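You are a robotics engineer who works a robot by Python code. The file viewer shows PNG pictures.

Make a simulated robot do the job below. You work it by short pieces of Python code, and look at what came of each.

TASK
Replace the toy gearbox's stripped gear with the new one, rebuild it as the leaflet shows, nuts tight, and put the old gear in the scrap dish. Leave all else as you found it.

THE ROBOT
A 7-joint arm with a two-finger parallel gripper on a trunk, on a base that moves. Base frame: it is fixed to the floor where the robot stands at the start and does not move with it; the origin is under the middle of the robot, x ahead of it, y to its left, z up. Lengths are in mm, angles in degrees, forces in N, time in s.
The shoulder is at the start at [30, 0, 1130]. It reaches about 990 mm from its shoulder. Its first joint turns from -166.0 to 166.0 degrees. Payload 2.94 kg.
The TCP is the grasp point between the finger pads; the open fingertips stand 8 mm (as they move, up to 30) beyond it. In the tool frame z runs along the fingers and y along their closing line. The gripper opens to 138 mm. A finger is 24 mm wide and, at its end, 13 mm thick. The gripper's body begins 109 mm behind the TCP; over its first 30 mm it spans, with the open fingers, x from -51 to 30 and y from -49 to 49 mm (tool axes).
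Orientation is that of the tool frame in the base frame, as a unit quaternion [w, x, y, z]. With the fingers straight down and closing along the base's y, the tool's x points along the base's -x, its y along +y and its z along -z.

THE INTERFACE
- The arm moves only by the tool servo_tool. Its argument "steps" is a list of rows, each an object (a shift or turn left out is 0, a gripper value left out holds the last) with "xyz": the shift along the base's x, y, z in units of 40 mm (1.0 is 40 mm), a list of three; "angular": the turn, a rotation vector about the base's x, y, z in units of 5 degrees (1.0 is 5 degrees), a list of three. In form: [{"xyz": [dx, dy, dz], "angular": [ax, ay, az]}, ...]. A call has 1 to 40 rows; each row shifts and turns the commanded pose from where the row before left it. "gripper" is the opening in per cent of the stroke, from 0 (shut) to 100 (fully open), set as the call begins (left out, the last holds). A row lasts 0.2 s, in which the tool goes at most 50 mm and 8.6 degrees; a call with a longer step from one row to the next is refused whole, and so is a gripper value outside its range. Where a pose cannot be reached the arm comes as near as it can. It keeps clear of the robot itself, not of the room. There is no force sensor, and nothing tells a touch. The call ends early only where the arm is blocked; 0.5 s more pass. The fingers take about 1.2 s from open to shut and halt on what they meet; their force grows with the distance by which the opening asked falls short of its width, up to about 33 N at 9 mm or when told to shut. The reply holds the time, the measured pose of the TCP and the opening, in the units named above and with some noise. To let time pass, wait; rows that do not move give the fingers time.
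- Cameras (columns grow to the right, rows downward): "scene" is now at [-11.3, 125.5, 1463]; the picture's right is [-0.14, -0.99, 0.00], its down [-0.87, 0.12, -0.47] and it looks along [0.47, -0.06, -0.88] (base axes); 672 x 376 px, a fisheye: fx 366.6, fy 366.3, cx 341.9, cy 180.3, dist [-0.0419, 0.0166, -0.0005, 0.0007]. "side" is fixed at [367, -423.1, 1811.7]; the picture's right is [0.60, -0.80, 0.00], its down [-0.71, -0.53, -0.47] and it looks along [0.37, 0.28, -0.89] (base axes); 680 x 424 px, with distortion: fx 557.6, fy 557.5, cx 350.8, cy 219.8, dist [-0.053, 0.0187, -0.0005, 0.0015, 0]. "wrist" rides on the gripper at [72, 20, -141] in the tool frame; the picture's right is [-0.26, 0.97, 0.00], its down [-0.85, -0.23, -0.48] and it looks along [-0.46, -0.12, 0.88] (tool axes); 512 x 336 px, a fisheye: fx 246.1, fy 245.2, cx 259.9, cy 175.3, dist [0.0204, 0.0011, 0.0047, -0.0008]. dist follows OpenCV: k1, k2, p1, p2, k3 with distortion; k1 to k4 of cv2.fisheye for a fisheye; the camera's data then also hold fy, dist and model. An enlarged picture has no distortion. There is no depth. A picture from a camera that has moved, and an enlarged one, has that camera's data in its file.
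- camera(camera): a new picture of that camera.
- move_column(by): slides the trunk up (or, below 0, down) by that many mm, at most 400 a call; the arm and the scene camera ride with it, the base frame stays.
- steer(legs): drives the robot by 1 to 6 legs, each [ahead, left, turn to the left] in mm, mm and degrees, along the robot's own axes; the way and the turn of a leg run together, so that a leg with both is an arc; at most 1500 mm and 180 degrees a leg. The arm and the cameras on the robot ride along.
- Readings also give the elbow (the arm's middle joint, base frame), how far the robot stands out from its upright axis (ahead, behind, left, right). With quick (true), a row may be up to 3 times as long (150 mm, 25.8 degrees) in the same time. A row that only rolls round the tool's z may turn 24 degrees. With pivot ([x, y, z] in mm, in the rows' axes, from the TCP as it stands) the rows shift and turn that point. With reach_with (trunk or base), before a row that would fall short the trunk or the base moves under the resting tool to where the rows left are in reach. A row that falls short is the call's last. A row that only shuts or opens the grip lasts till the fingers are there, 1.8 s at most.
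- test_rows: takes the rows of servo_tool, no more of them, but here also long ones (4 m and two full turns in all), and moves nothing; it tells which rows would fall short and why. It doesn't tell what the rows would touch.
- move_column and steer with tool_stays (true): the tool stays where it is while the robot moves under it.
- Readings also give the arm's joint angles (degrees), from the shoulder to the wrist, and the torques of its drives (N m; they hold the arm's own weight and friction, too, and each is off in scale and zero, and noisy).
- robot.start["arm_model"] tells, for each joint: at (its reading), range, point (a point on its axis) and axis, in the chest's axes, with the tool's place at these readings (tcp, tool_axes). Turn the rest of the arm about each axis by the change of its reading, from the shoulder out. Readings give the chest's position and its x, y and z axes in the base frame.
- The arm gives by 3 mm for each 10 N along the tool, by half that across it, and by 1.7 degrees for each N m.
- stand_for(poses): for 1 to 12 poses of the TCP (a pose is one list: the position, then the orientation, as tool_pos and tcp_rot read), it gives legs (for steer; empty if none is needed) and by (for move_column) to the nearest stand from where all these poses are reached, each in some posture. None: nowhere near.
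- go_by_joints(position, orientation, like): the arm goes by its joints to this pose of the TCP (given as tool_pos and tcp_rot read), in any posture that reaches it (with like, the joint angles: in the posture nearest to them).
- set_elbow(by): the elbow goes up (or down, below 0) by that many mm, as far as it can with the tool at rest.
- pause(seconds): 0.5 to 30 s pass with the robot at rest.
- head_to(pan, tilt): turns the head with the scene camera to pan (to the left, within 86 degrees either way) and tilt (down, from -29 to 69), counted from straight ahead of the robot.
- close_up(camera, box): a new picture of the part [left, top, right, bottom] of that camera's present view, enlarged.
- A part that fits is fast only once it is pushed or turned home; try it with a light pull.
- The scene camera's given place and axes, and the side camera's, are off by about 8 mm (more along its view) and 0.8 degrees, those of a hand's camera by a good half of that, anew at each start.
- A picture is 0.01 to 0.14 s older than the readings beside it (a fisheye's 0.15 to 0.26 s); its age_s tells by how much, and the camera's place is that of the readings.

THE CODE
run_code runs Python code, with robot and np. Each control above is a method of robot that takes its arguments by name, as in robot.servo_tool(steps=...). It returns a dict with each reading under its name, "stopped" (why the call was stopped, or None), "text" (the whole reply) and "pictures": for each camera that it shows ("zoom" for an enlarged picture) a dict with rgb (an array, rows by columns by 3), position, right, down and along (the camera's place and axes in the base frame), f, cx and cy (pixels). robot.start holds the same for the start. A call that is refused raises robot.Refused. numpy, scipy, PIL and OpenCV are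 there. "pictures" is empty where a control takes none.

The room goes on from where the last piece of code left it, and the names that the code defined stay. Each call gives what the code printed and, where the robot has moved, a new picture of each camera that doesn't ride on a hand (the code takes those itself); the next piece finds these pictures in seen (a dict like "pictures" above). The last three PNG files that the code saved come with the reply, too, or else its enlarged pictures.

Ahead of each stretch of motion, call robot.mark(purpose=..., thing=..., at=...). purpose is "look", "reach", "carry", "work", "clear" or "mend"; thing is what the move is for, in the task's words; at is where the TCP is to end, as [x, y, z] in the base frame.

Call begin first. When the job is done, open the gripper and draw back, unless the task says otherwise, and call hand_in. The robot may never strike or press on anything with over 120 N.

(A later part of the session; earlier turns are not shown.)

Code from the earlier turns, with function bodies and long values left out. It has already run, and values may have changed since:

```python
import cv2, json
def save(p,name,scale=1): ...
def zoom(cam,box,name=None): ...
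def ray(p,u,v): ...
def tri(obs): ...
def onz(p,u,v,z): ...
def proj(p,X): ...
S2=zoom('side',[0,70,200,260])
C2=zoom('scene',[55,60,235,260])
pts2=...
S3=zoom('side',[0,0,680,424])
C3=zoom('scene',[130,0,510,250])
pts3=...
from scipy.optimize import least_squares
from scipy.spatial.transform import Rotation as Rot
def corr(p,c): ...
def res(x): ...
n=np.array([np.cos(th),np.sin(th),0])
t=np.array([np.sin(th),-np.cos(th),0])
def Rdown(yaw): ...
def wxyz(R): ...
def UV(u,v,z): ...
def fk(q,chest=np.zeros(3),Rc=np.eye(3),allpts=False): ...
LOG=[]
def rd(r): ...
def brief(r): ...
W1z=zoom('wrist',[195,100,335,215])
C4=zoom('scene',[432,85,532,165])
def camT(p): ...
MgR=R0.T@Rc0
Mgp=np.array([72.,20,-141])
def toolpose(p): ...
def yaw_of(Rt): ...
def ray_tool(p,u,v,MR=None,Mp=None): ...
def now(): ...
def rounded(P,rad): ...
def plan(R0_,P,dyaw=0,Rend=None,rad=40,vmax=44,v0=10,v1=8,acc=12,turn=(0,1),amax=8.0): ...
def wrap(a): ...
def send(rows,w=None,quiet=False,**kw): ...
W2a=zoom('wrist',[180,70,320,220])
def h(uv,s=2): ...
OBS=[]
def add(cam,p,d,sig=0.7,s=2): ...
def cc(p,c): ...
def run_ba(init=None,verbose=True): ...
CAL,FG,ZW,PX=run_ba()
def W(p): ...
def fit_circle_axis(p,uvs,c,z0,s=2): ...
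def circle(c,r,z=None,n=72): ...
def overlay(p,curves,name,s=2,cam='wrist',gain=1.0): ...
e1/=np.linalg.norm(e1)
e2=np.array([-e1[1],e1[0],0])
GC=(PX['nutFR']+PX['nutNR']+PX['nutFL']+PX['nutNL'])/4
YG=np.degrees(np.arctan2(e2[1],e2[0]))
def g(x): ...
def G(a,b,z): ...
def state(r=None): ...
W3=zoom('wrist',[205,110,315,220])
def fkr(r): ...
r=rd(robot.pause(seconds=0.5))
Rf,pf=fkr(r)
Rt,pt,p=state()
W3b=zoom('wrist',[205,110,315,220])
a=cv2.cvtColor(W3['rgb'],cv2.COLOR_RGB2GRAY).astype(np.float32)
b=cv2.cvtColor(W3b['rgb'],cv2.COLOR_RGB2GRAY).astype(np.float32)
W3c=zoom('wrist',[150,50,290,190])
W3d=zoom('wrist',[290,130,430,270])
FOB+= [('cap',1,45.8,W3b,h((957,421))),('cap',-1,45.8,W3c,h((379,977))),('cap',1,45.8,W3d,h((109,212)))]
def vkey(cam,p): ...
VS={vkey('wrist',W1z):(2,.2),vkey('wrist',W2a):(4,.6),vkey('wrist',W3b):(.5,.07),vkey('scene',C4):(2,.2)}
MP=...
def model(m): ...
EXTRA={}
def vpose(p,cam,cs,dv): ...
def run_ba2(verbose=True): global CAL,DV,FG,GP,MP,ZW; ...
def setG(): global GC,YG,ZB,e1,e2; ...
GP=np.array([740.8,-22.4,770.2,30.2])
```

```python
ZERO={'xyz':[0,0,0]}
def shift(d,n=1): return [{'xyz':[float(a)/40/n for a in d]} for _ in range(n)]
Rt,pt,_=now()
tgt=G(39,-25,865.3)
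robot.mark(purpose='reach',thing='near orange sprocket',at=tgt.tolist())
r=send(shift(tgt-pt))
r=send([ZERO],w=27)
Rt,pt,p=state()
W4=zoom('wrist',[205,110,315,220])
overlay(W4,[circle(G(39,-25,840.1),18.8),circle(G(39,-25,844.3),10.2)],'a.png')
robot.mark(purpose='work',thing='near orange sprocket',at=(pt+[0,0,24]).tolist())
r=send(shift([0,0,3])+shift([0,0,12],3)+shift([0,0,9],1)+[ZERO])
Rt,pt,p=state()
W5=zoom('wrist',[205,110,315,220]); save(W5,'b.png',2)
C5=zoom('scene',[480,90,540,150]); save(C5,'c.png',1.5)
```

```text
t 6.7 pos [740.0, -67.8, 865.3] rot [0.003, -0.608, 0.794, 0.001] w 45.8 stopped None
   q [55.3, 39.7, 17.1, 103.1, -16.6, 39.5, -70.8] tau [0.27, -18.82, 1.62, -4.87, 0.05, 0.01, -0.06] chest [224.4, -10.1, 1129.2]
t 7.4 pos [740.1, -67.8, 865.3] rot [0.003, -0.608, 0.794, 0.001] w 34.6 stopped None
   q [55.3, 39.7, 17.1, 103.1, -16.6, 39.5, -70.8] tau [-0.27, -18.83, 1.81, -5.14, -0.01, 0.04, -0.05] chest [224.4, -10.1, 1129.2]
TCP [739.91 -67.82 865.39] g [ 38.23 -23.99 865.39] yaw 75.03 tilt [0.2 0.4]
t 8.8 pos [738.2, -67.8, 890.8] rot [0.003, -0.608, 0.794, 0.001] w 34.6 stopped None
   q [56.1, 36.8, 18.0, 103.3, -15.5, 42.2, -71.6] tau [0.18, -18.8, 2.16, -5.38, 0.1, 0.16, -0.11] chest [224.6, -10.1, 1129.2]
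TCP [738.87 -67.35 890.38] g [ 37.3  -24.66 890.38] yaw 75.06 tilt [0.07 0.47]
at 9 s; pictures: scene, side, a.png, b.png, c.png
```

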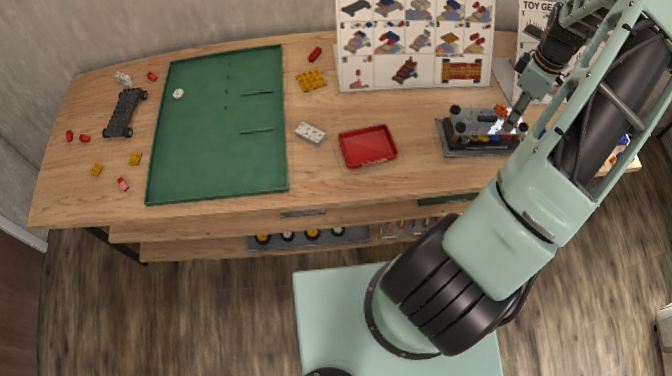

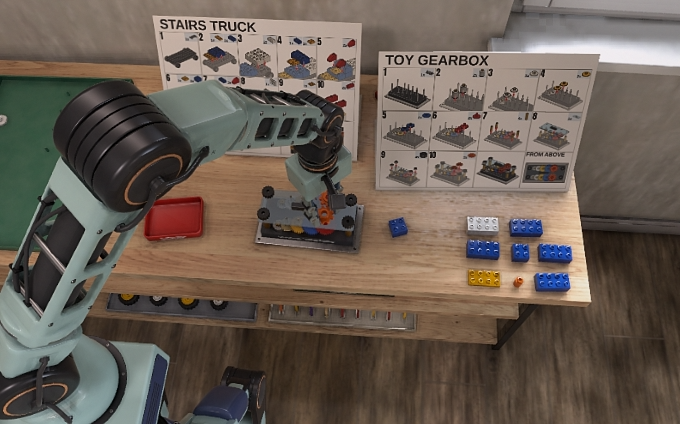

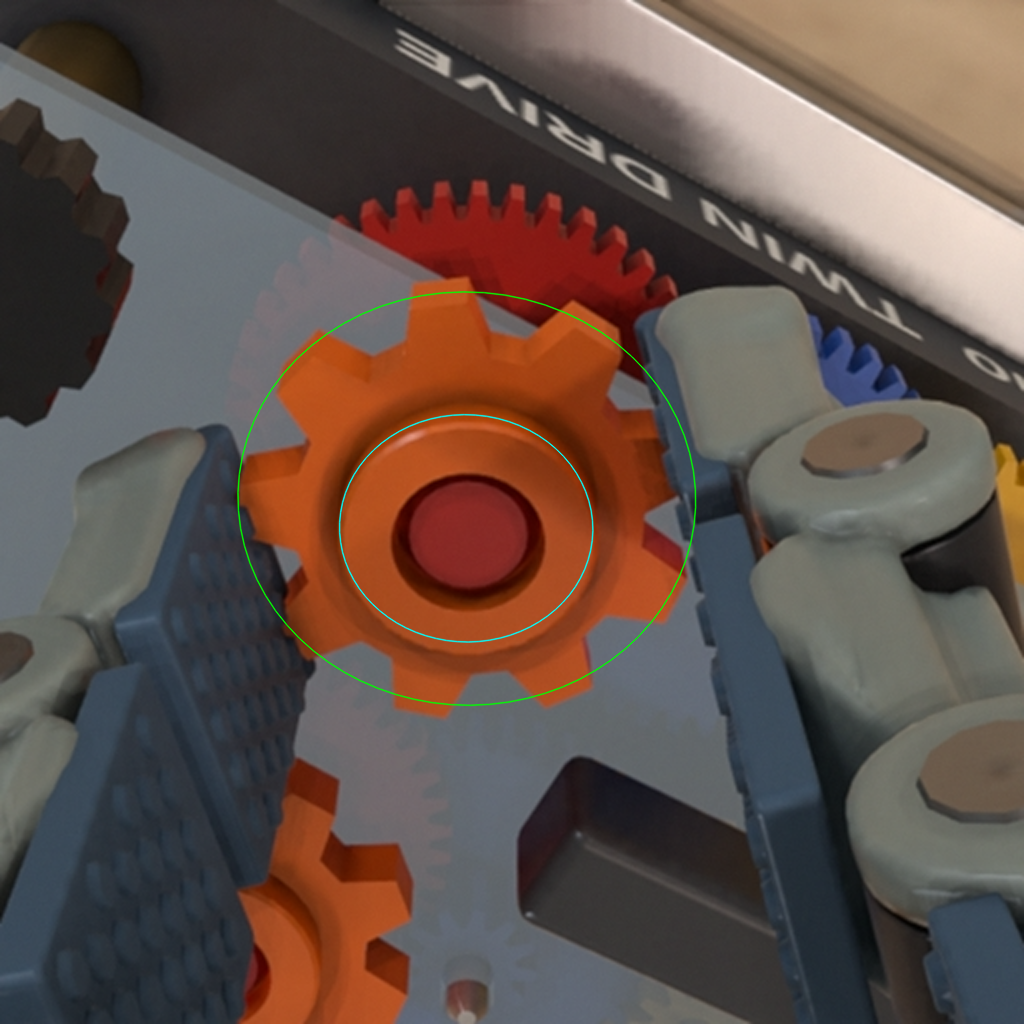

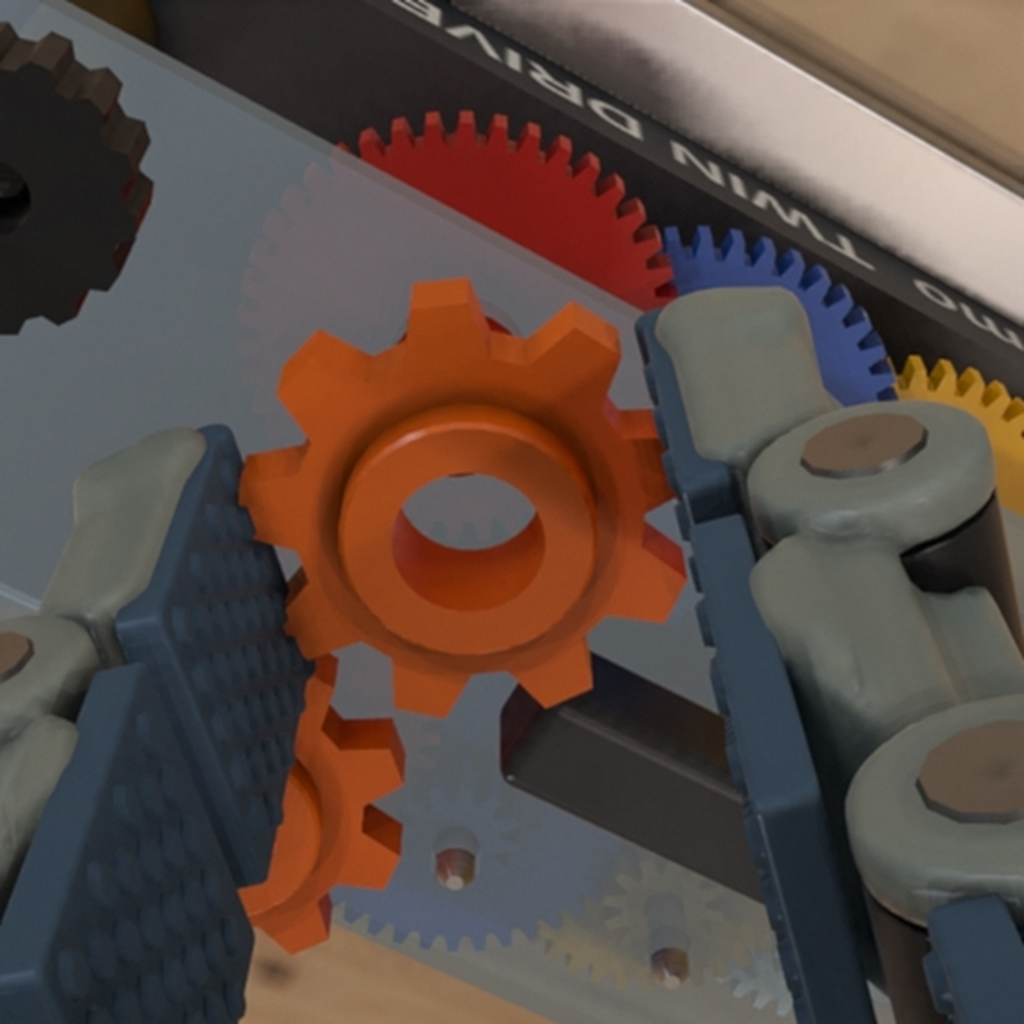

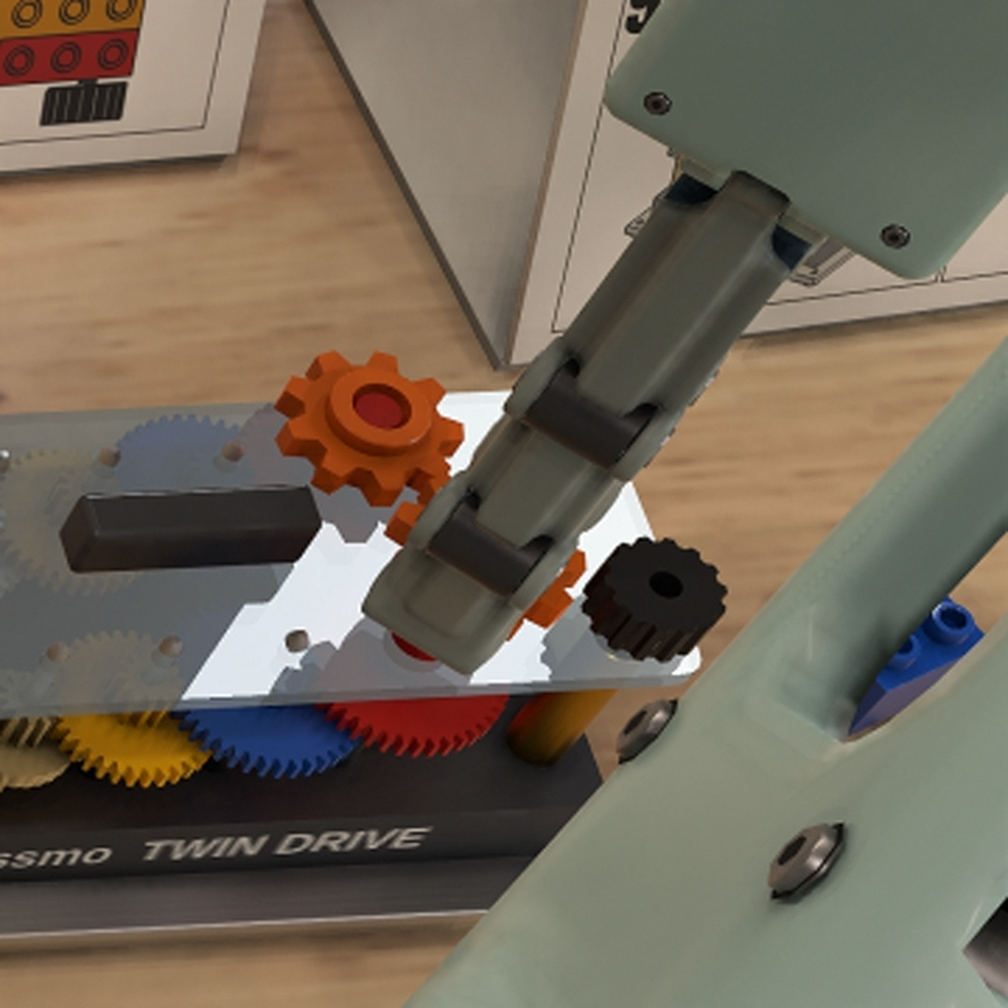

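```python
def mount(): return MgR@Rot.from_rotvec(np.radians(CAL[2,3:])).as_matrix(), Mgp+MgR@CAL[2,:3]
def Tcam(p):
    MR,Mp=mount(); q={k:v for k,v in p.items()}; q['position']=Mp; q['right'],q['down'],q['along']=MR.T; return q
def in_tool(p,uv,z,s=2): return onz(Tcam(p),*h(uv,s),z)
c=in_tool(W5,(469,542),21.0); print('hub centre in tool',c, 'hole r',np.linalg.norm(in_tool(W5,(469,610),21)-c),np.linalg.norm(in_tool(W5,(545,542),21)-c))
for z in (28,30,31,32,33,34,36): print(z,np.linalg.norm(in_tool(W5,(469,549),z)[:2]-c[:2]).round(2),end='; ')
print()
S2c=cc(S2,CAL[0]);C2c=cc(C2,CAL[1]);S3c=cc(S3,CAL[0]);C3c=cc(C3,CAL[1])
PT={}
for d,(S,C) in ((pts2,(S2c,C2c)),(pts3,(S3c,C3c))):
    for k,(a,b) in d.items():
        x,e=tri([(S,*h(a)),(C,*h(b))]);PT[k]=x; print(k,x,np.round([x@t,x@n]),np.round(e[0],1))
C6=zoom('scene',[140,35,310,215]); save(C6,'a.png',2)
```

```text
hub centre in tool [ 0.43  0.19 21.  ] hole r 6.213053548531904 6.136184998372737
28 4.1; 30 5.09; 31 5.58; 32 6.08; 33 6.57; 34 7.07; 36 8.06; 
trFL [597.27 861.93 775.96] [-398.  970.] 0.5
trFR [789.62 578.32 773.78] [-55. 977.] 0.4
trNR [405.5  322.82 770.09] [-50. 516.] 0.5
trNRb [402.34 321.25 758.96] [-50. 512.] 0.2
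peg1 [663.18 675.88 766.75] [-206.  924.] 0.9
peg2 [618.24 645.51 766.08] [-205.  870.] 0.8
peg3 [573.19 616.43 764.57] [-205.  816.] 0.6
peg4 [526.79 585.38 765.36] [-204.  761.] 0.5
railF_L [581.1  570.27 773.88] [-162.  798.] 0.1
railF_R [629.2  504.42 769.43] [-80. 802.] 0.9
railN_L [479.92 504.51 772.83] [-162.  677.] 0.2
railN_R [527.3  436.58 768.51] [-79. 680.] 0.6
new [515.74 753.12 773.16] [-351.  843.] 0.3
leafL [699.25 345.2  765.6 ] [ 91. 774.] 0.1
yplate [660.57 427.97 762.52] [  1. 787.] 0.0
tl1 [ 824.24  425.98 1025.19] [ 92. 923.] 0.4
tr1 [1052.7    75.47 1023.36] [510. 924.] 0.6
br1 [929.6   -5.15 762.62] [511. 777.] 0.3
bl1 [699.1  344.25 768.08] [ 92. 774.] 0.6
tl2 [1012.36    4.59 1024.17] [548. 852.] 0.2
bl2 [894.3  -81.51 760.96] [555. 706.] 0.2
br2 [1142.34 -423.27  759.8 ] [977. 728.] 0.9
benchR [ 940.36 -574.7   757.46] [994. 476.] 0.2
dishNL [509.81 227.31 779.98] [ 87. 551.] 0.2
dishFR [647.82 200.47 777.4 ] [185. 652.] 0.2
dishFL [569.02 284.33 783.96] [ 71. 632.] 0.9
dishNR [588.44 144.1  776.55] [200. 572.] 1.4
at 9 s; pictures: a.png
```

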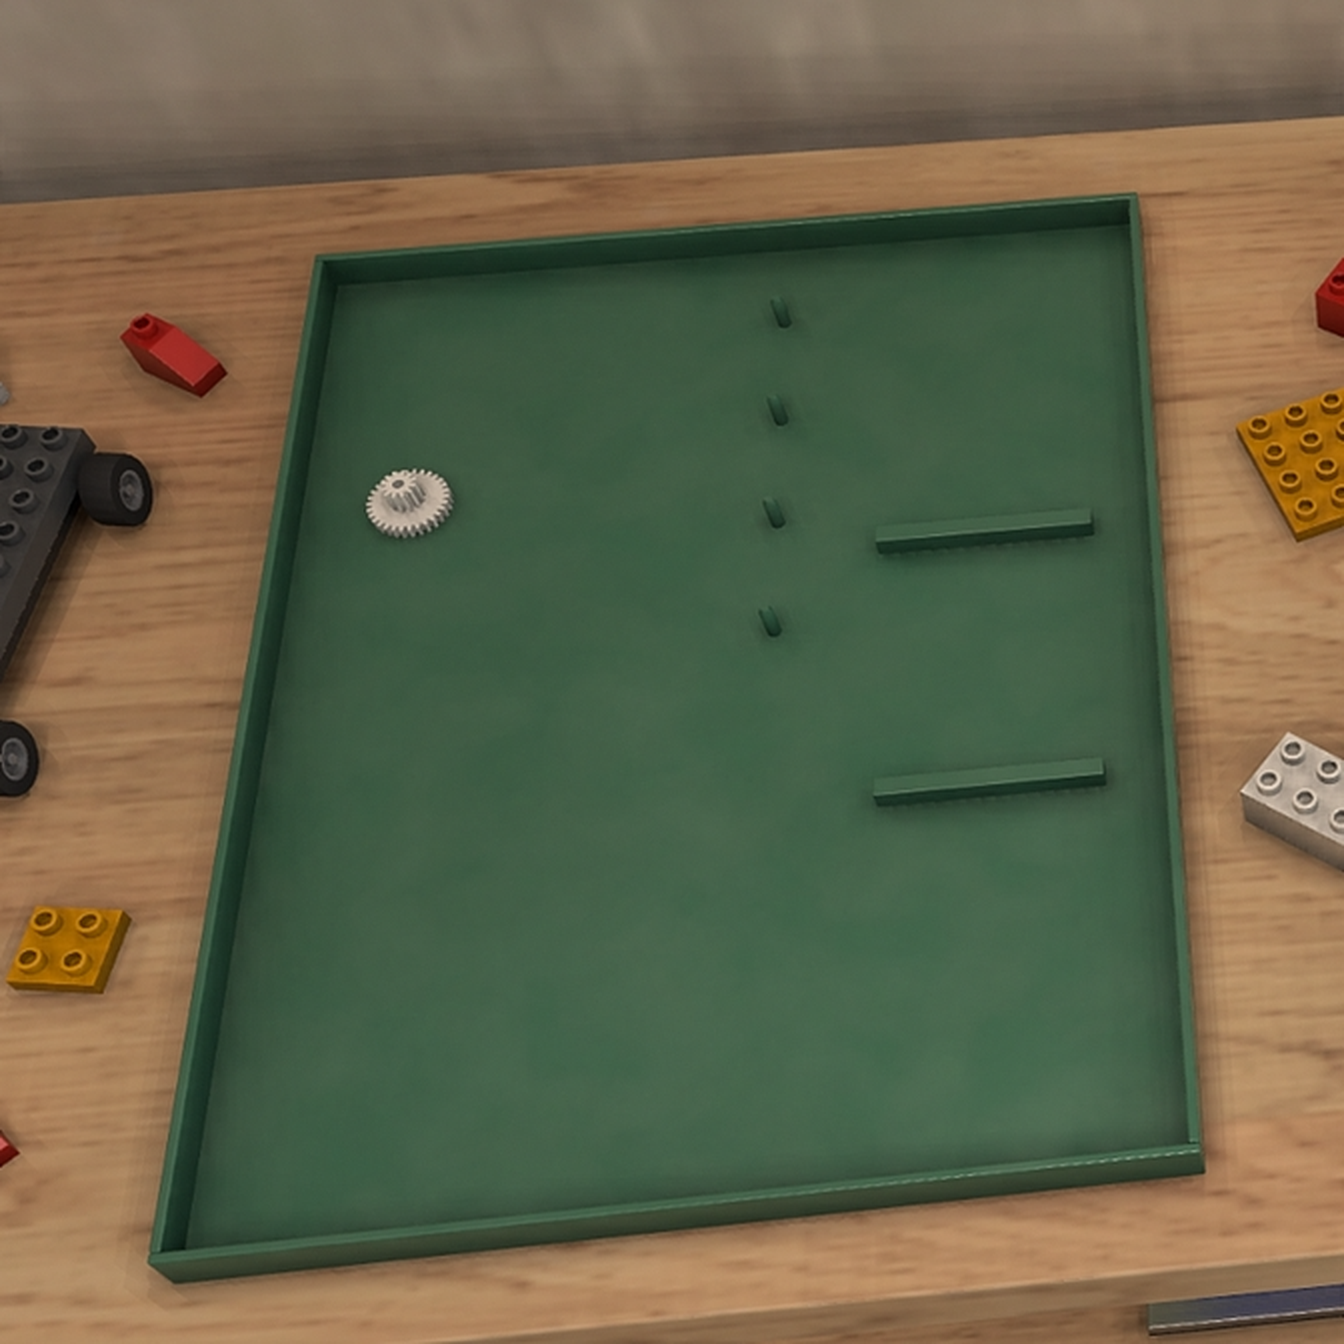

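```python
class Cmd: pass
CMD=Cmd(); CMD.p=np.array([739.2,-67.7,889.6]); CMD.yaw=75.0
_z=np.array([np.radians(0.058),np.radians(0.326),-1]); _z/=np.linalg.norm(_z)
CMD.R=Rot.from_rotvec(np.cross([0,0,-1],_z)).as_matrix()@Rdown(75).as_matrix()
def run(rows,w=None,quiet=True,**kw):
    r=send(rows,w,quiet=True,**kw)
    for row in rows:
        CMD.p=CMD.p+40*np.array(row.get('xyz',[0,0,0])); a=5*np.array(row.get('angular',[0,0,0]),float)
        CMD.R=Rot.from_rotvec(np.radians(a)).as_matrix()@CMD.R; CMD.yaw+=a[2]
    q=r['tcp_rot']; Rr=Rot.from_quat([q[1],q[2],q[3],q[0]]).as_matrix()
    print('t',r['time_s'],'CMD',CMD.p,round(CMD.yaw,1),'| read-CMD',np.array(r['tool_pos'])-CMD.p,'dyaw',round(wrap(yaw_of(Rr)-CMD.yaw),1),'tilt',np.degrees(Rr[:2,2]),'w',r['gripper_width'],'j7',r['joint angles'][6],'tau',r['joint torques'],'STOPPED '+str(r['stopped']) if r['stopped'] else '')
    return r
def rows_to(P,yaw=None,**kw):
    yaw=CMD.yaw if yaw is None else yaw
    return plan(CMD.R,[CMD.p]+list(P),dyaw=yaw-CMD.yaw,Rend=Rdown(yaw).as_matrix(),**kw)
def go(P,yaw=None,w=None,settle=0,test=True,**kw):
    rows=rows_to(P,yaw,**kw)+[ZERO]*settle
    if test:
        tx=robot.test_rows(steps=rows)['text']
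        if 'every row is in reach' not in tx: print(tx); raise RuntimeError('not in reach')
    return run(rows,w)
def up(p,dz): return np.array(p,float)+[0,0,dz]
def atz(p,z): return np.array([p[0],p[1],z],float)
SLOT={'sprN':(-275,570),'sprF':(-340,570),'nutNR':(-215,632),'nutFR':(-270,632),'nutNL':(-215,688),'nutFL':(-270,688),'red':(-214,568),'blue':(-158,568),'yellow':(-100,568)}
tgt=UV(*SLOT['sprN'],812)
robot.mark(purpose='carry',thing='near orange sprocket',at=atz(tgt,794).tolist())
r=go([atz(CMD.p,915),atz(tgt,880),tgt],settle=2,rad=[25,60],vmax=48)
Rt,pt,p=state(); save(p,'a.png',2); W6=p
```

```text
t 13.3 CMD [328.27 541.08 812.  ] 75.0 | read-CMD [-1.77  3.32 -1.7 ] dyaw -0.0 tilt [-0.14  0.18] w 34.6 j7 23.9 tau [-0.21, -20.5, 2.12, -4.8, 0.04, 0.04, -0.08] 
TCP [327.93 541.36 811.65] g [-695.55  -72.97  811.65] yaw 74.87 tilt [-0.03  0.15]
at 13 s; pictures: scene, side, a.png
```

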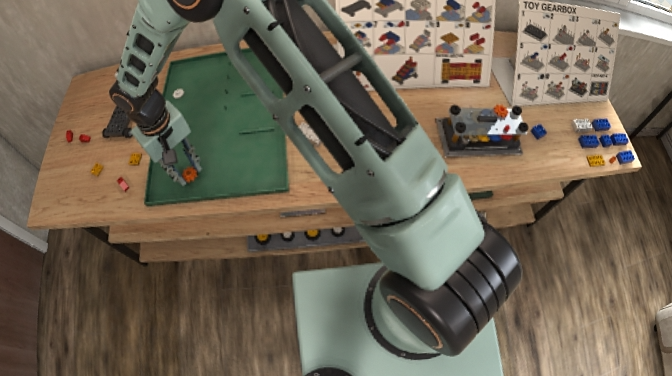

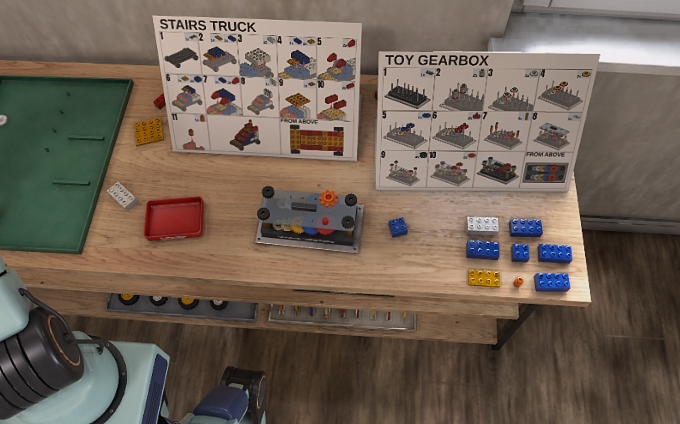

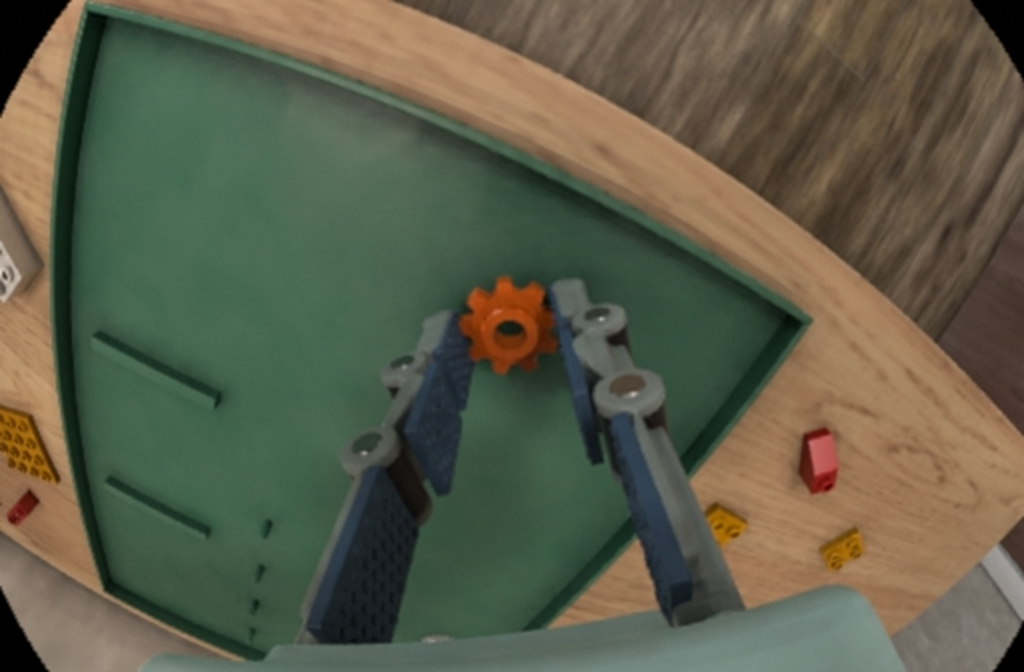

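```python
W6a=zoom('wrist',[40,155,150,280]); save(W6a,'a.png',2)
W6b=zoom('wrist',[355,125,425,195]); save(W6b,'b.png',1.5)
C7=zoom('scene',[140,145,215,215]); save(C7,'c.png',1.5)
W6c=zoom('wrist',[30,0,80,50])
```

```text
at 13 s; pictures: a.png, b.png, c.png
```

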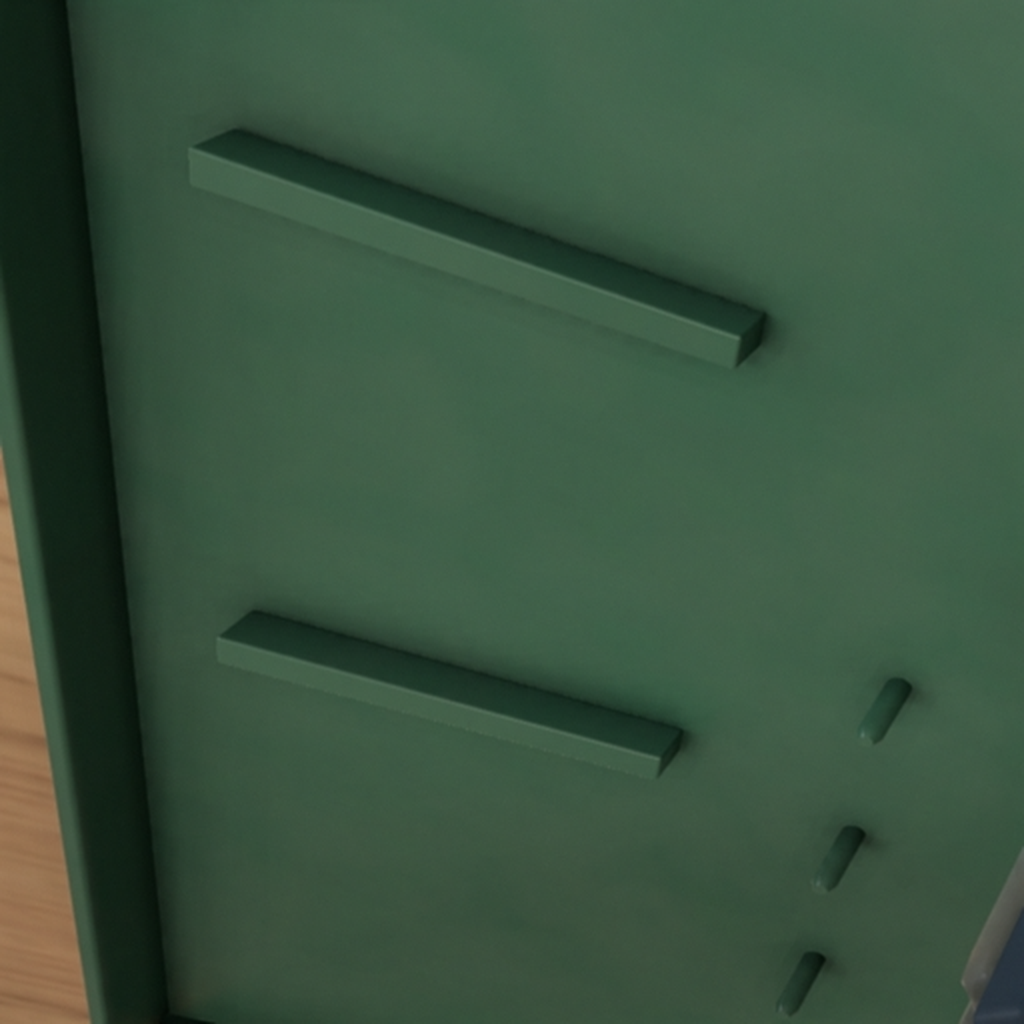

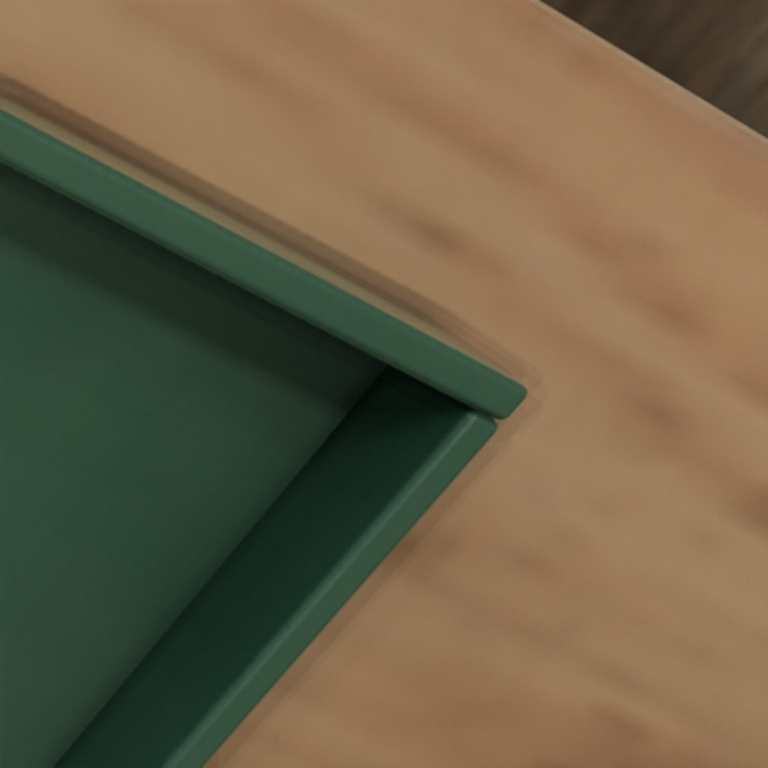

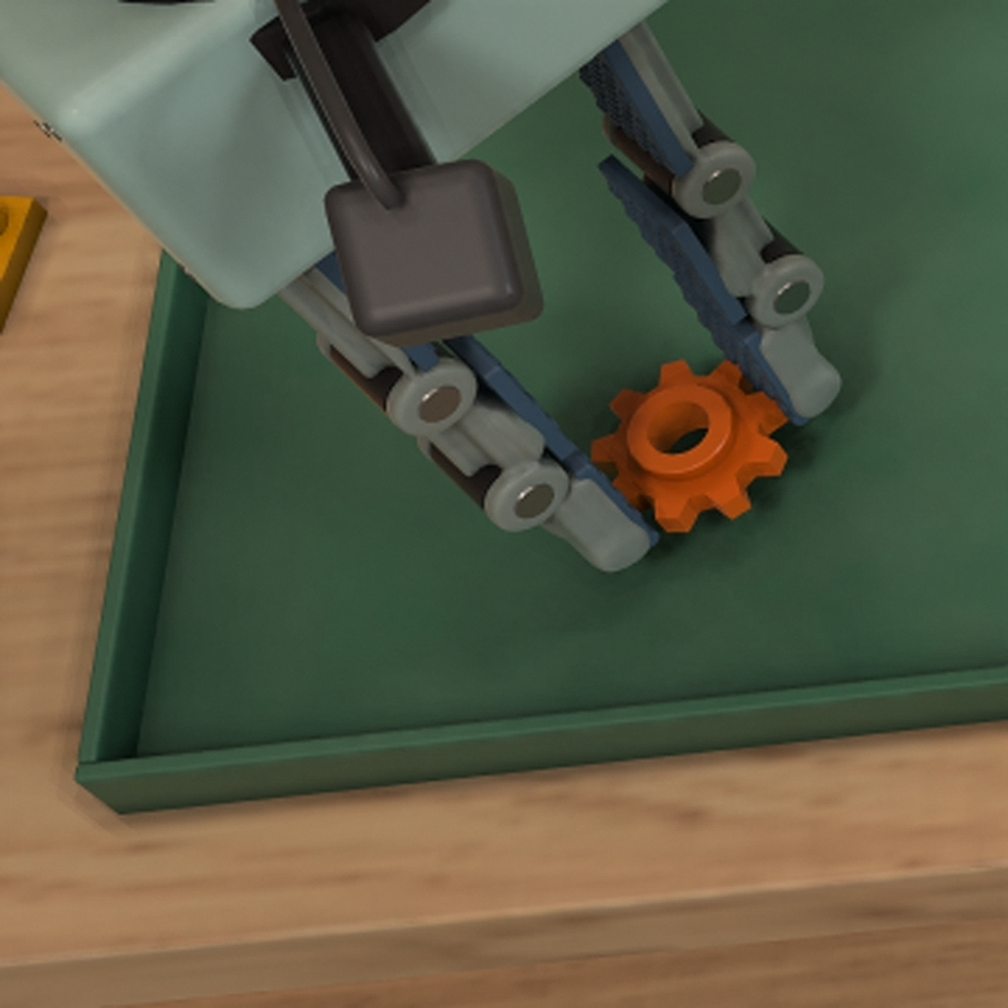

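```python
TP={'nRb':((239,128),(1105,784)),'nRt':((190,149),(1105,771)),'nRf':((190,184),(1103,758)),'nLb':((766,316),(877,806)),'nLt':((740,337),(874,794)),'nLf':((736,367),(875,780)),
'fRb':((256,610),(1092,534)),'fRt':((218,637),(1092,521)),'fRf':((218,661),(1090,509)),'fLb':((683,730),(879,554)),'fLt':((659,758),(877,541)),'fLf':((656,778),(877,529)),
'p4':((866,740),(765,608)),'p3':((821,887),(769,500)),'p2':((784,1011),(773,397))}
Rt6,pt6=toolpose(W6)
anch=[(pt6+Rt6@np.array([0.43,0.19,21.0]),h((679,427),1.5)),(pt6+Rt6@np.array([FG[0],17.3+FG[1],FG[2]+22.2]),h((534,500),1.5)),(pt6+Rt6@np.array([FG[0],-17.3-FG[1],FG[2]+22.2]),h((793,295),1.5))]
print([proj(cc(C7,CAL[1]),a)-b for a,b in anch])
tn=list(TP)+['NL']
def res(x):
    c=CAL[1]+x[:6]; dv=x[6:12]; X=dict(zip(tn,x[12:].reshape(-1,3))); out=[]
    qa=vpose(W6a,'wrist',CAL[2],dv); qb=vpose(W6b,'wrist',CAL[2],dv); s6=cc(C6,c); s7=cc(C7,c)
    for k,(a,b) in TP.items(): out+=list((proj(qa,X[k])-h(a))/.7)+list((proj(s6,X[k])-h(b))/.5)
    out+=list(proj(qb,X['NL'])-h((528,391),1.5))+list(proj(s7,X['NL'])-h((76,777),1.5))
    for a,b in anch: out+=list((proj(s7,a)-b)/1.5)
    out+=list(x[:3]/4)+list(x[3:6]/.3)+list(dv[:3]/.4)+list(dv[3:]/.15)
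    for gk in ('b','t','f'):
        z=np.array([X[k][2] for k in TP if k.endswith(gk) and k[0]!='p']); out+=list((z-z.mean())/.2)
    return np.array(out)
X0=[tri([(W(W6a),*h(a)),(cc(C6,CAL[1]),*h(b))])[0] for a,b in TP.values()]+[tri([(W(W6b),*h((528,391),1.5)),(cc(C7,CAL[1]),*h((76,777),1.5))])[0]]
s=least_squares(res,np.r_[np.zeros(12),np.array(X0).ravel()],loss='soft_l1',x_scale='jac'); sd=np.sqrt(np.diag(np.linalg.pinv(s.jac.T@s.jac)))
print(s.cost,s.x[:12]); TX=dict(zip(tn,s.x[12:].reshape(-1,3))); CALT=CAL[1]+s.x[:6]
for k in tn: print(k,TX[k],np.round([TX[k]@t,TX[k]@n],1))
print(sd[12:15])
```

```text
[array([ 0.05, -3.51]), array([ 0.16, -0.62]), array([ 3.13, -2.71])]
8.522147887709043 [ 0.65  2.29 -1.87  0.19  0.03  0.1  -0.04  0.01 -0.   -0.13  0.11  0.03]
nRb [525.62 433.4  762.89] [-77.2 676.9]
nRt [527.23 433.11 769.66] [-76.1 678.1]
nRf [532.27 436.91 770.3 ] [-76.5 684.4]
nLb [479.28 504.06 762.97] [-161.7  676.5]
nLt [479.84 503.83 769.71] [-161.2  676.8]
nLf [484.97 507.64 770.23] [-161.6  683.2]
fRb [627.93 501.27 762.91] [-78.4 799.6]
fRt [629.23 500.86 769.67] [-77.4 800.5]
fRf [634.19 504.69 770.33] [-77.9 806.7]
fLb [581.2  571.47 762.97] [-162.7  798.7]
fLt [582.24 571.34 769.71] [-162.1  799.5]
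fLf [587.09 574.87 770.28] [-162.4  805.5]
p4 [530.76 586.34 775.94] [-202.7  764.5]
p3 [576.4  616.47 776.  ] [-203.1  819.2]
p2 [622.93 647.28 775.35] [-203.6  875. ]
NL [213.7  606.25 777.34] [-392.1  509.4]
[1.61 0.65 1.41]
at 13 s; pictures: none, as the robot has not moved
```

```python
ZF=762.9
PLACED={}
r=go([atz(CMD.p,ZF+32.2-0.7)],vmax=10,v0=6,v1=3,acc=4)
PLACED['sprN']=(CMD.p.copy(),CMD.yaw)
robot.mark(purpose='clear',thing='near orange sprocket',at=atz(CMD.p,840).tolist())
r=run([ZERO],w=46)
W7=zoom('wrist',[205,110,315,220]); save(W7,'a.png',1.5)
tgt=G(39,25,865.5)
robot.mark(purpose='reach',thing='far orange sprocket',at=tgt.tolist())
r=go([atz(CMD.p,880),atz(tgt,925),tgt],yaw=120.25,settle=2,rad=[60,30],vmax=48,v1=4,acc=10,turn=(0.1,0.85))
Rt,pt,p=state()
W8=zoom('wrist',[190,95,330,235])
def GM(k): 
    v=model(MP)[k]; return G(v[0],v[1],ZB+v[2])
overlay(W8,[circle(GM('sprF'),18.8,840.1),circle(GM('sprF'),10.2),circle(GM('sprF'),6.2),circle(GM('nutFR'),3),GM('pinF3'),GM('pinF2'),GM('pinF1'),GM('pinN3'),GM('pinN2')],'b.png')
```

```text
t 14.2 CMD [328.27 541.08 794.4 ] 75.0 | read-CMD [-0.97  0.72  1.3 ] dyaw -0.1 tilt [-0.14  0.18] w 34.6 j7 24.0 tau [0.21, -16.77, 1.86, -4.21, -0.03, -0.25, -0.13] 
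t 14.9 CMD [328.27 541.08 794.4 ] 75.0 | read-CMD [-0.67  0.82  0.1 ] dyaw -0.1 tilt [-0.16  0.02] w 45.9 j7 24.0 tau [0.22, -20.47, 2.17, -4.42, -0.02, -0.06, -0.09] 
t 19.9 CMD [782.62 -43.8  865.5 ] 120.2 | read-CMD [ 0.68 -1.   -0.5 ] dyaw -0.2 tilt [ 0.04 -0.16] w 45.9 j7 -104.8 tau [-0.02, -19.89, 2.59, -4.86, -0.1, -0.06, 0.02] 
TCP [783.74 -43.95 865.15] g [ 39.69  25.89 865.15] yaw 120.1 tilt [ 0.02 -0.11]
at 20 s; pictures: scene, side, a.png, b.png
```

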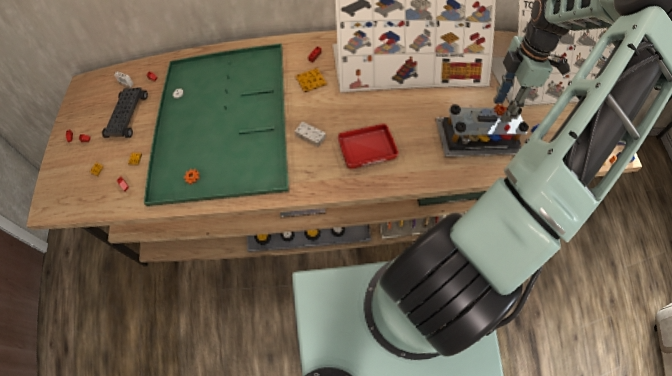

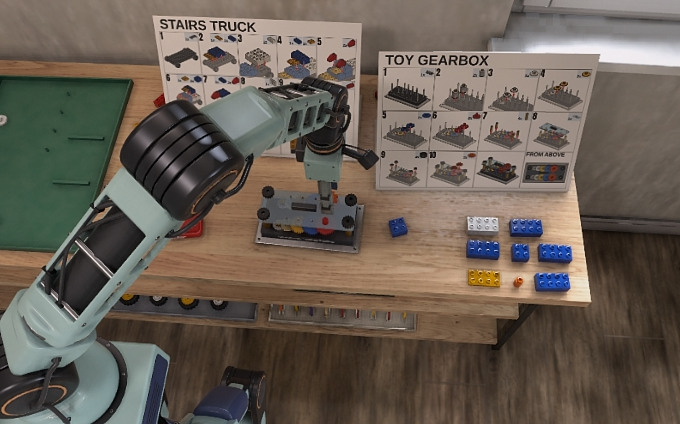

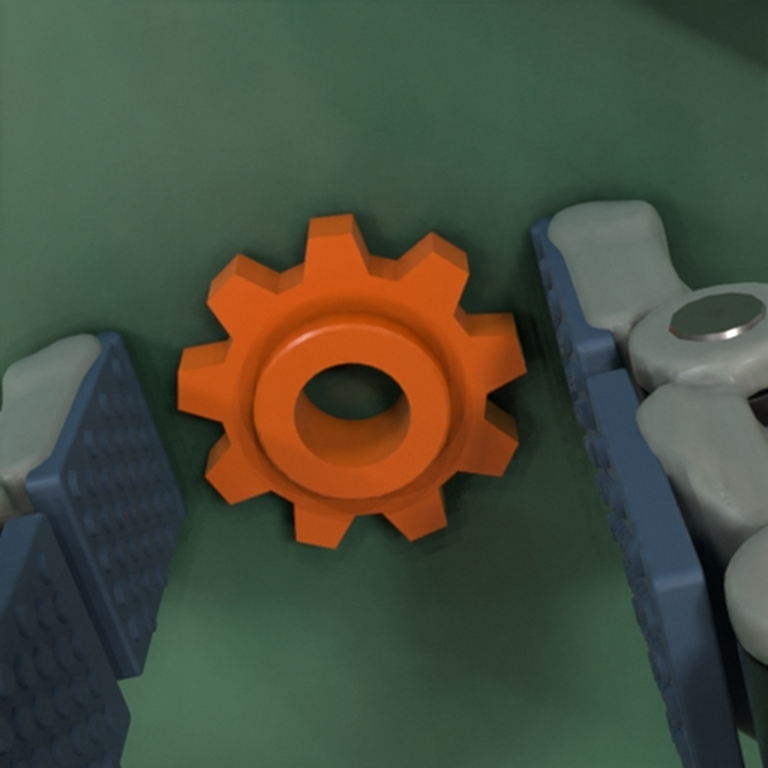

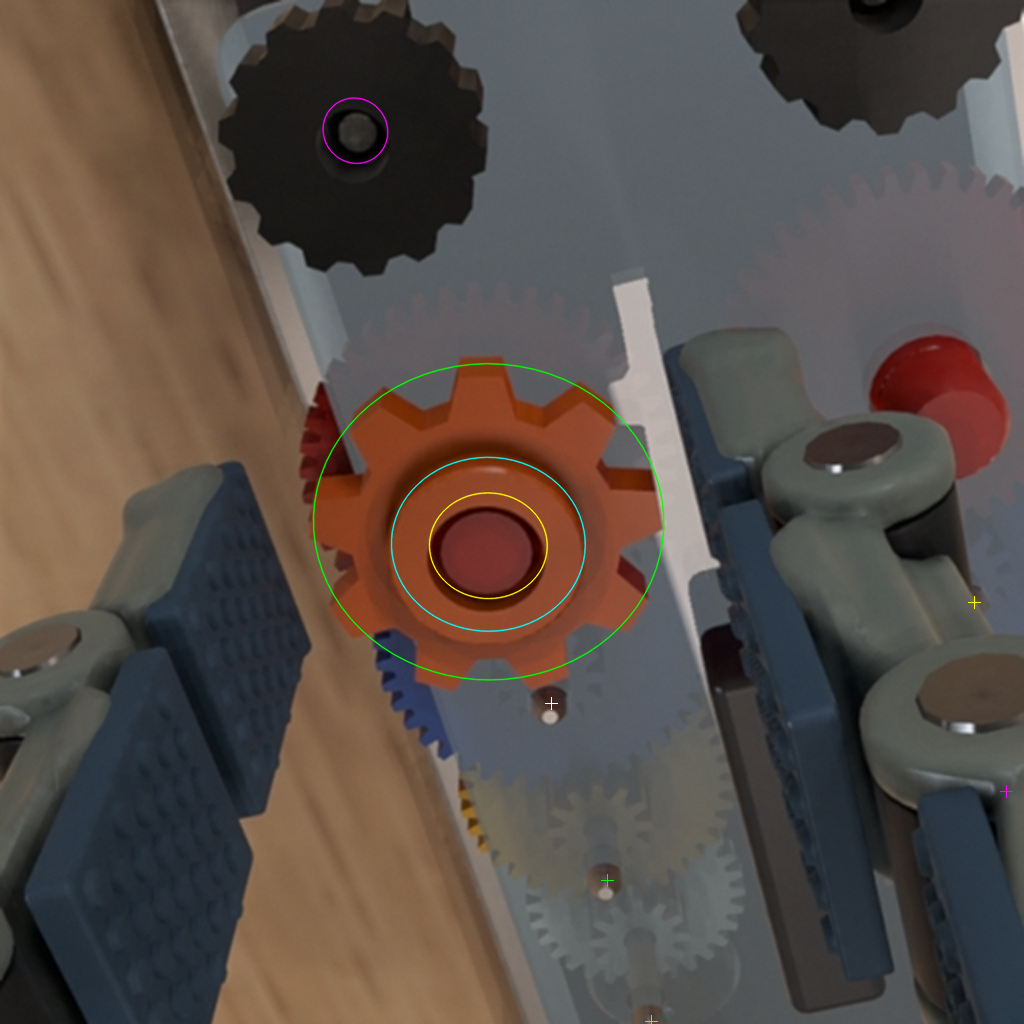

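```python
add('wrist',W8,{'nutFR':(354,146),'sprF':(487,558),'pinF3':(550,717),'pinF2':(606,893)},0.6)
VS[vkey('wrist',W8)]=(.7,.1); VS[vkey('wrist',W3b)]=(.7,.1)
print('sprocket in tool',in_tool(W8,(487,558),865.5-844.3))
W8b=zoom('wrist',[150,20,350,150]); save(W8b,'c.png',2)
r=run([ZERO],w=27)
robot.mark(purpose='work',thing='far orange sprocket',at=up(CMD.p,22).tolist())
r=run(shift([0,0,3])+shift([0,0,12],3)+shift([0,0,7],1))
W9=zoom('wrist',[205,110,315,220]); save(W9,'a.png',1.5)
```

```text
sprocket in tool [-2.14  0.34 21.2 ]
t 20.8 CMD [782.62 -43.8  865.5 ] 120.2 | read-CMD [ 0.68 -1.   -0.4 ] dyaw -0.2 tilt [ 0.04 -0.16] w 34.9 j7 -104.8 tau [0.06, -19.73, 3.48, -5.29, 0.03, -0.01, -0.08] 
t 22.2 CMD [782.62 -43.8  887.5 ] 120.2 | read-CMD [1.08 0.   0.9 ] dyaw -0.3 tilt [ 0.04 -0.16] w 34.9 j7 -105.6 tau [-0.16, -19.14, 3.4, -5.7, 0.05, 0.14, -0.06]
at 22 s; pictures: scene, side, c.png, a.png
```

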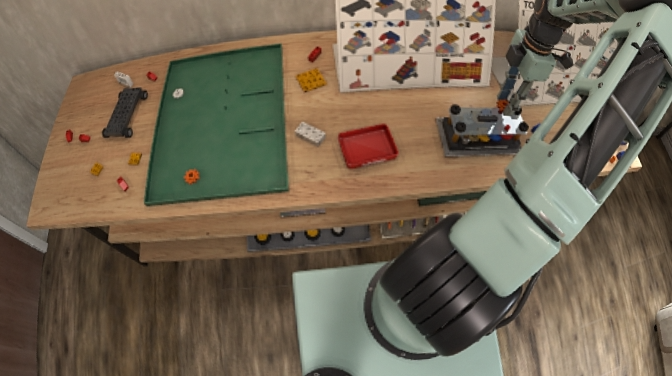

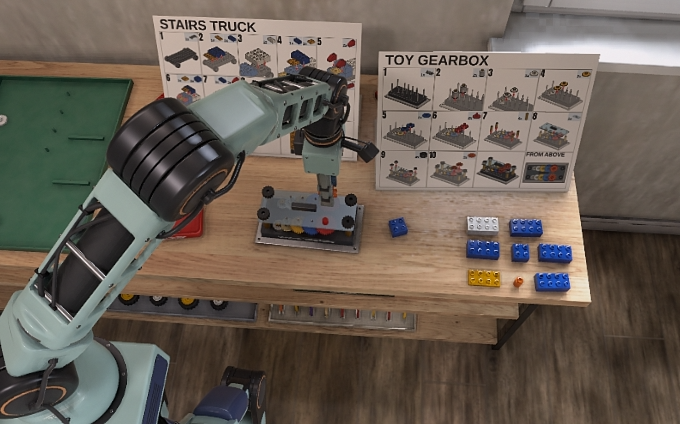

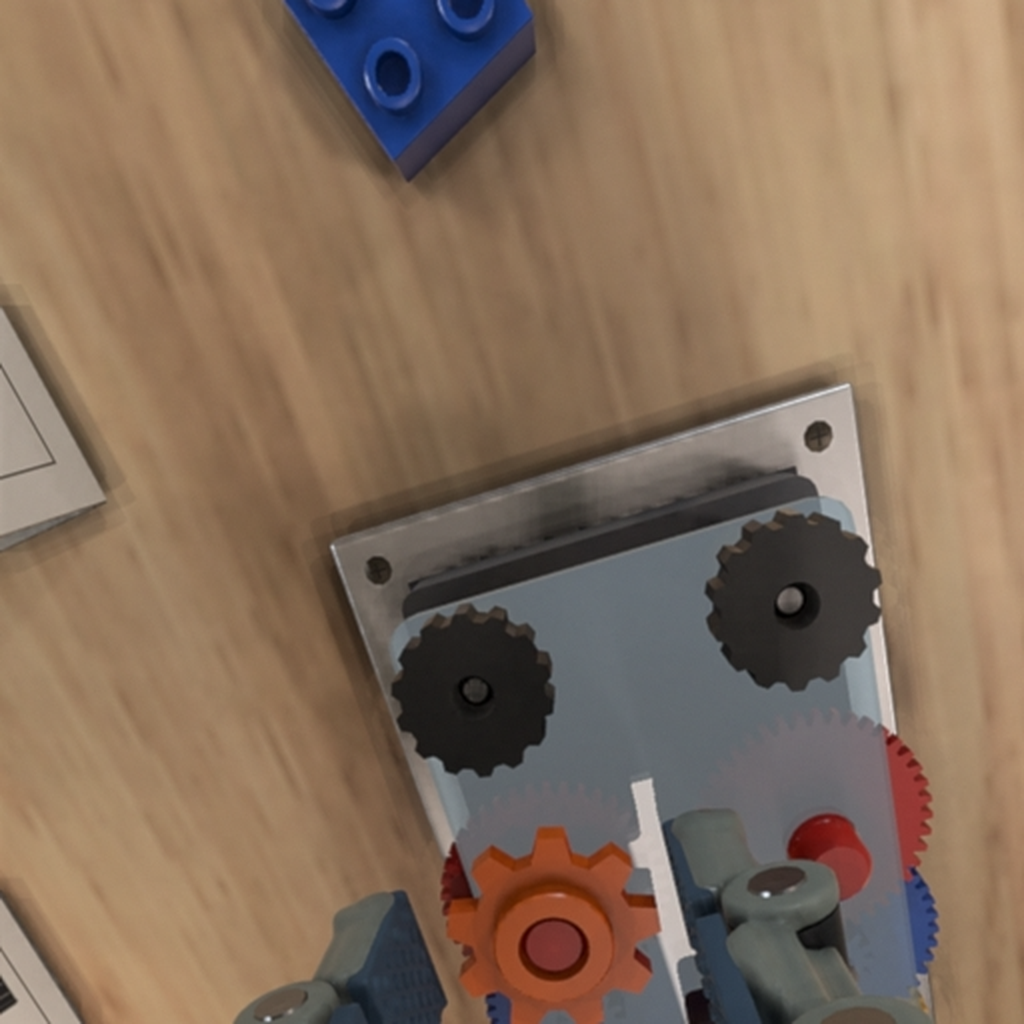

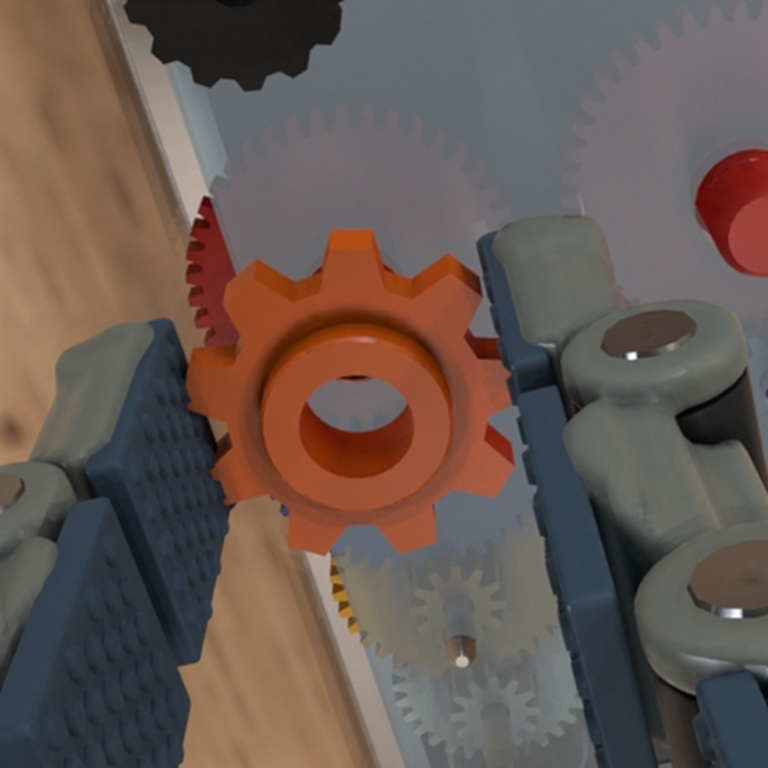

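```python
add('wrist',W8b,{'nutFR':(475,699),'nutNR':(798,605),'scrFR':(378,570),'scrNR':(818,436),'baseFR':(332,545),'baseNR':(849,385),'sprF':(554,949)},0.5)
run_ba2(); setG()
ZF=764.1
tgt=UV(*SLOT['sprF'],ZF+32.4-0.5)
robot.mark(purpose='carry',thing='far orange sprocket',at=tgt.tolist())
r=go([atz(CMD.p,915),atz(tgt,875),tgt],yaw=20,rad=[25,55],vmax=48,v1=3,acc=10,turn=(0.05,0.88))
PLACED['sprF']=(CMD.p.copy(),CMD.yaw)
robot.mark(purpose='clear',thing='far orange sprocket',at=atz(CMD.p,840).tolist())
r=run([ZERO],w=44)
W10=zoom('wrist',[205,110,315,220]); save(W10,'a.png',1.5)
tgt=GM('nutNR'); tgt[2]+=21
rows=rows_to([atz(CMD.p,880),atz(tgt,925),tgt],yaw=-150,rad=[60,30],vmax=48,v1=4,acc=10,turn=(0.06,0.9))
print(len(rows),robot.test_rows(steps=rows)['text'],tgt)
```

```text
cost 68.2 319
[[-1.85 -1.78  5.   -0.09 -0.56 -0.02]
 [10.21  1.7  -9.94 -0.74  0.31 -1.21]
 [ 2.62 -4.65 -0.01  0.45  0.13  0.26]]
sd wrist [0.33 0.42 0.75 0.11 0.1  0.05]
fg [ 13.36  14.29 -28.44  12.04   0.77   7.99] {45.8: 21.72}
mount [  75.26   23.6  -138.8 ]
{'a': 84.06, 'b': 25.01, 'zn': 77.29, 'u0': -58.88, 'u1': -39.01, 'u2': -15.06, 'u3': 12.02, 'u4': 39.09, 'zp': 65.78, 'zs': 76.58, 'zm': 40.09, 'sa': 100.11, 'sb': 47.53, 'ca': 107.34, 'cb': 55.36, 'ku': 3.76, 'kv': 100.62, 'kz': -9.33}
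GP [741.24 -22.35 768.21  30.29] [0.49 0.74 1.18 0.1 ]
[583.0, -89.2, 1172.3] [ 0.89  1.78 -0.42 -0.16  0.14  0.08]
[714.5, -140.3, 1035.9] [ 0.14 -0.43  0.37 -0.05  0.12  0.08]
[701.2, -135.4, 1008.7] [-0.1   0.34  0.44  0.01 -0.08 -0.02]
[145.4, 88.8, 1463.0] [ 0.52  0.36 -0.24  0.05  0.02  0.11]
[802.5, -116.0, 1006.3] [ 0.04 -0.67 -0.4  -0.02  0.06 -0.01]
  res baseNR scene [-0.41 -2.61]
  res pinN3 wrist [ 0.44 -1.54]
  res pinF1 wrist [2.03 1.35]
  res tipB (1, 138) [1.55 0.98]
t 27.2 CMD [292.86 595.59 796.  ] 20.0 | read-CMD [-1.26 -1.99 -0.1 ] dyaw -0.1 tilt [0. 0.] w 34.9 j7 72.4 tau [-0.31, -22.1, 0.84, -5.89, 0.0, 0.0, -0.08] 
t 27.7 CMD [292.86 595.59 796.  ] 20.0 | read-CMD [-1.16 -1.69 -0.2 ] dyaw -0.1 tilt [0. 0.] w 44.0 j7 72.4 tau [-0.36, -22.42, 1.49, -5.94, 0.05, 0.12, -0.05] 
29 every row is in reach [ 762.04 -107.55  866.5 ]
at 28 s; pictures: scene, side, a.png
```

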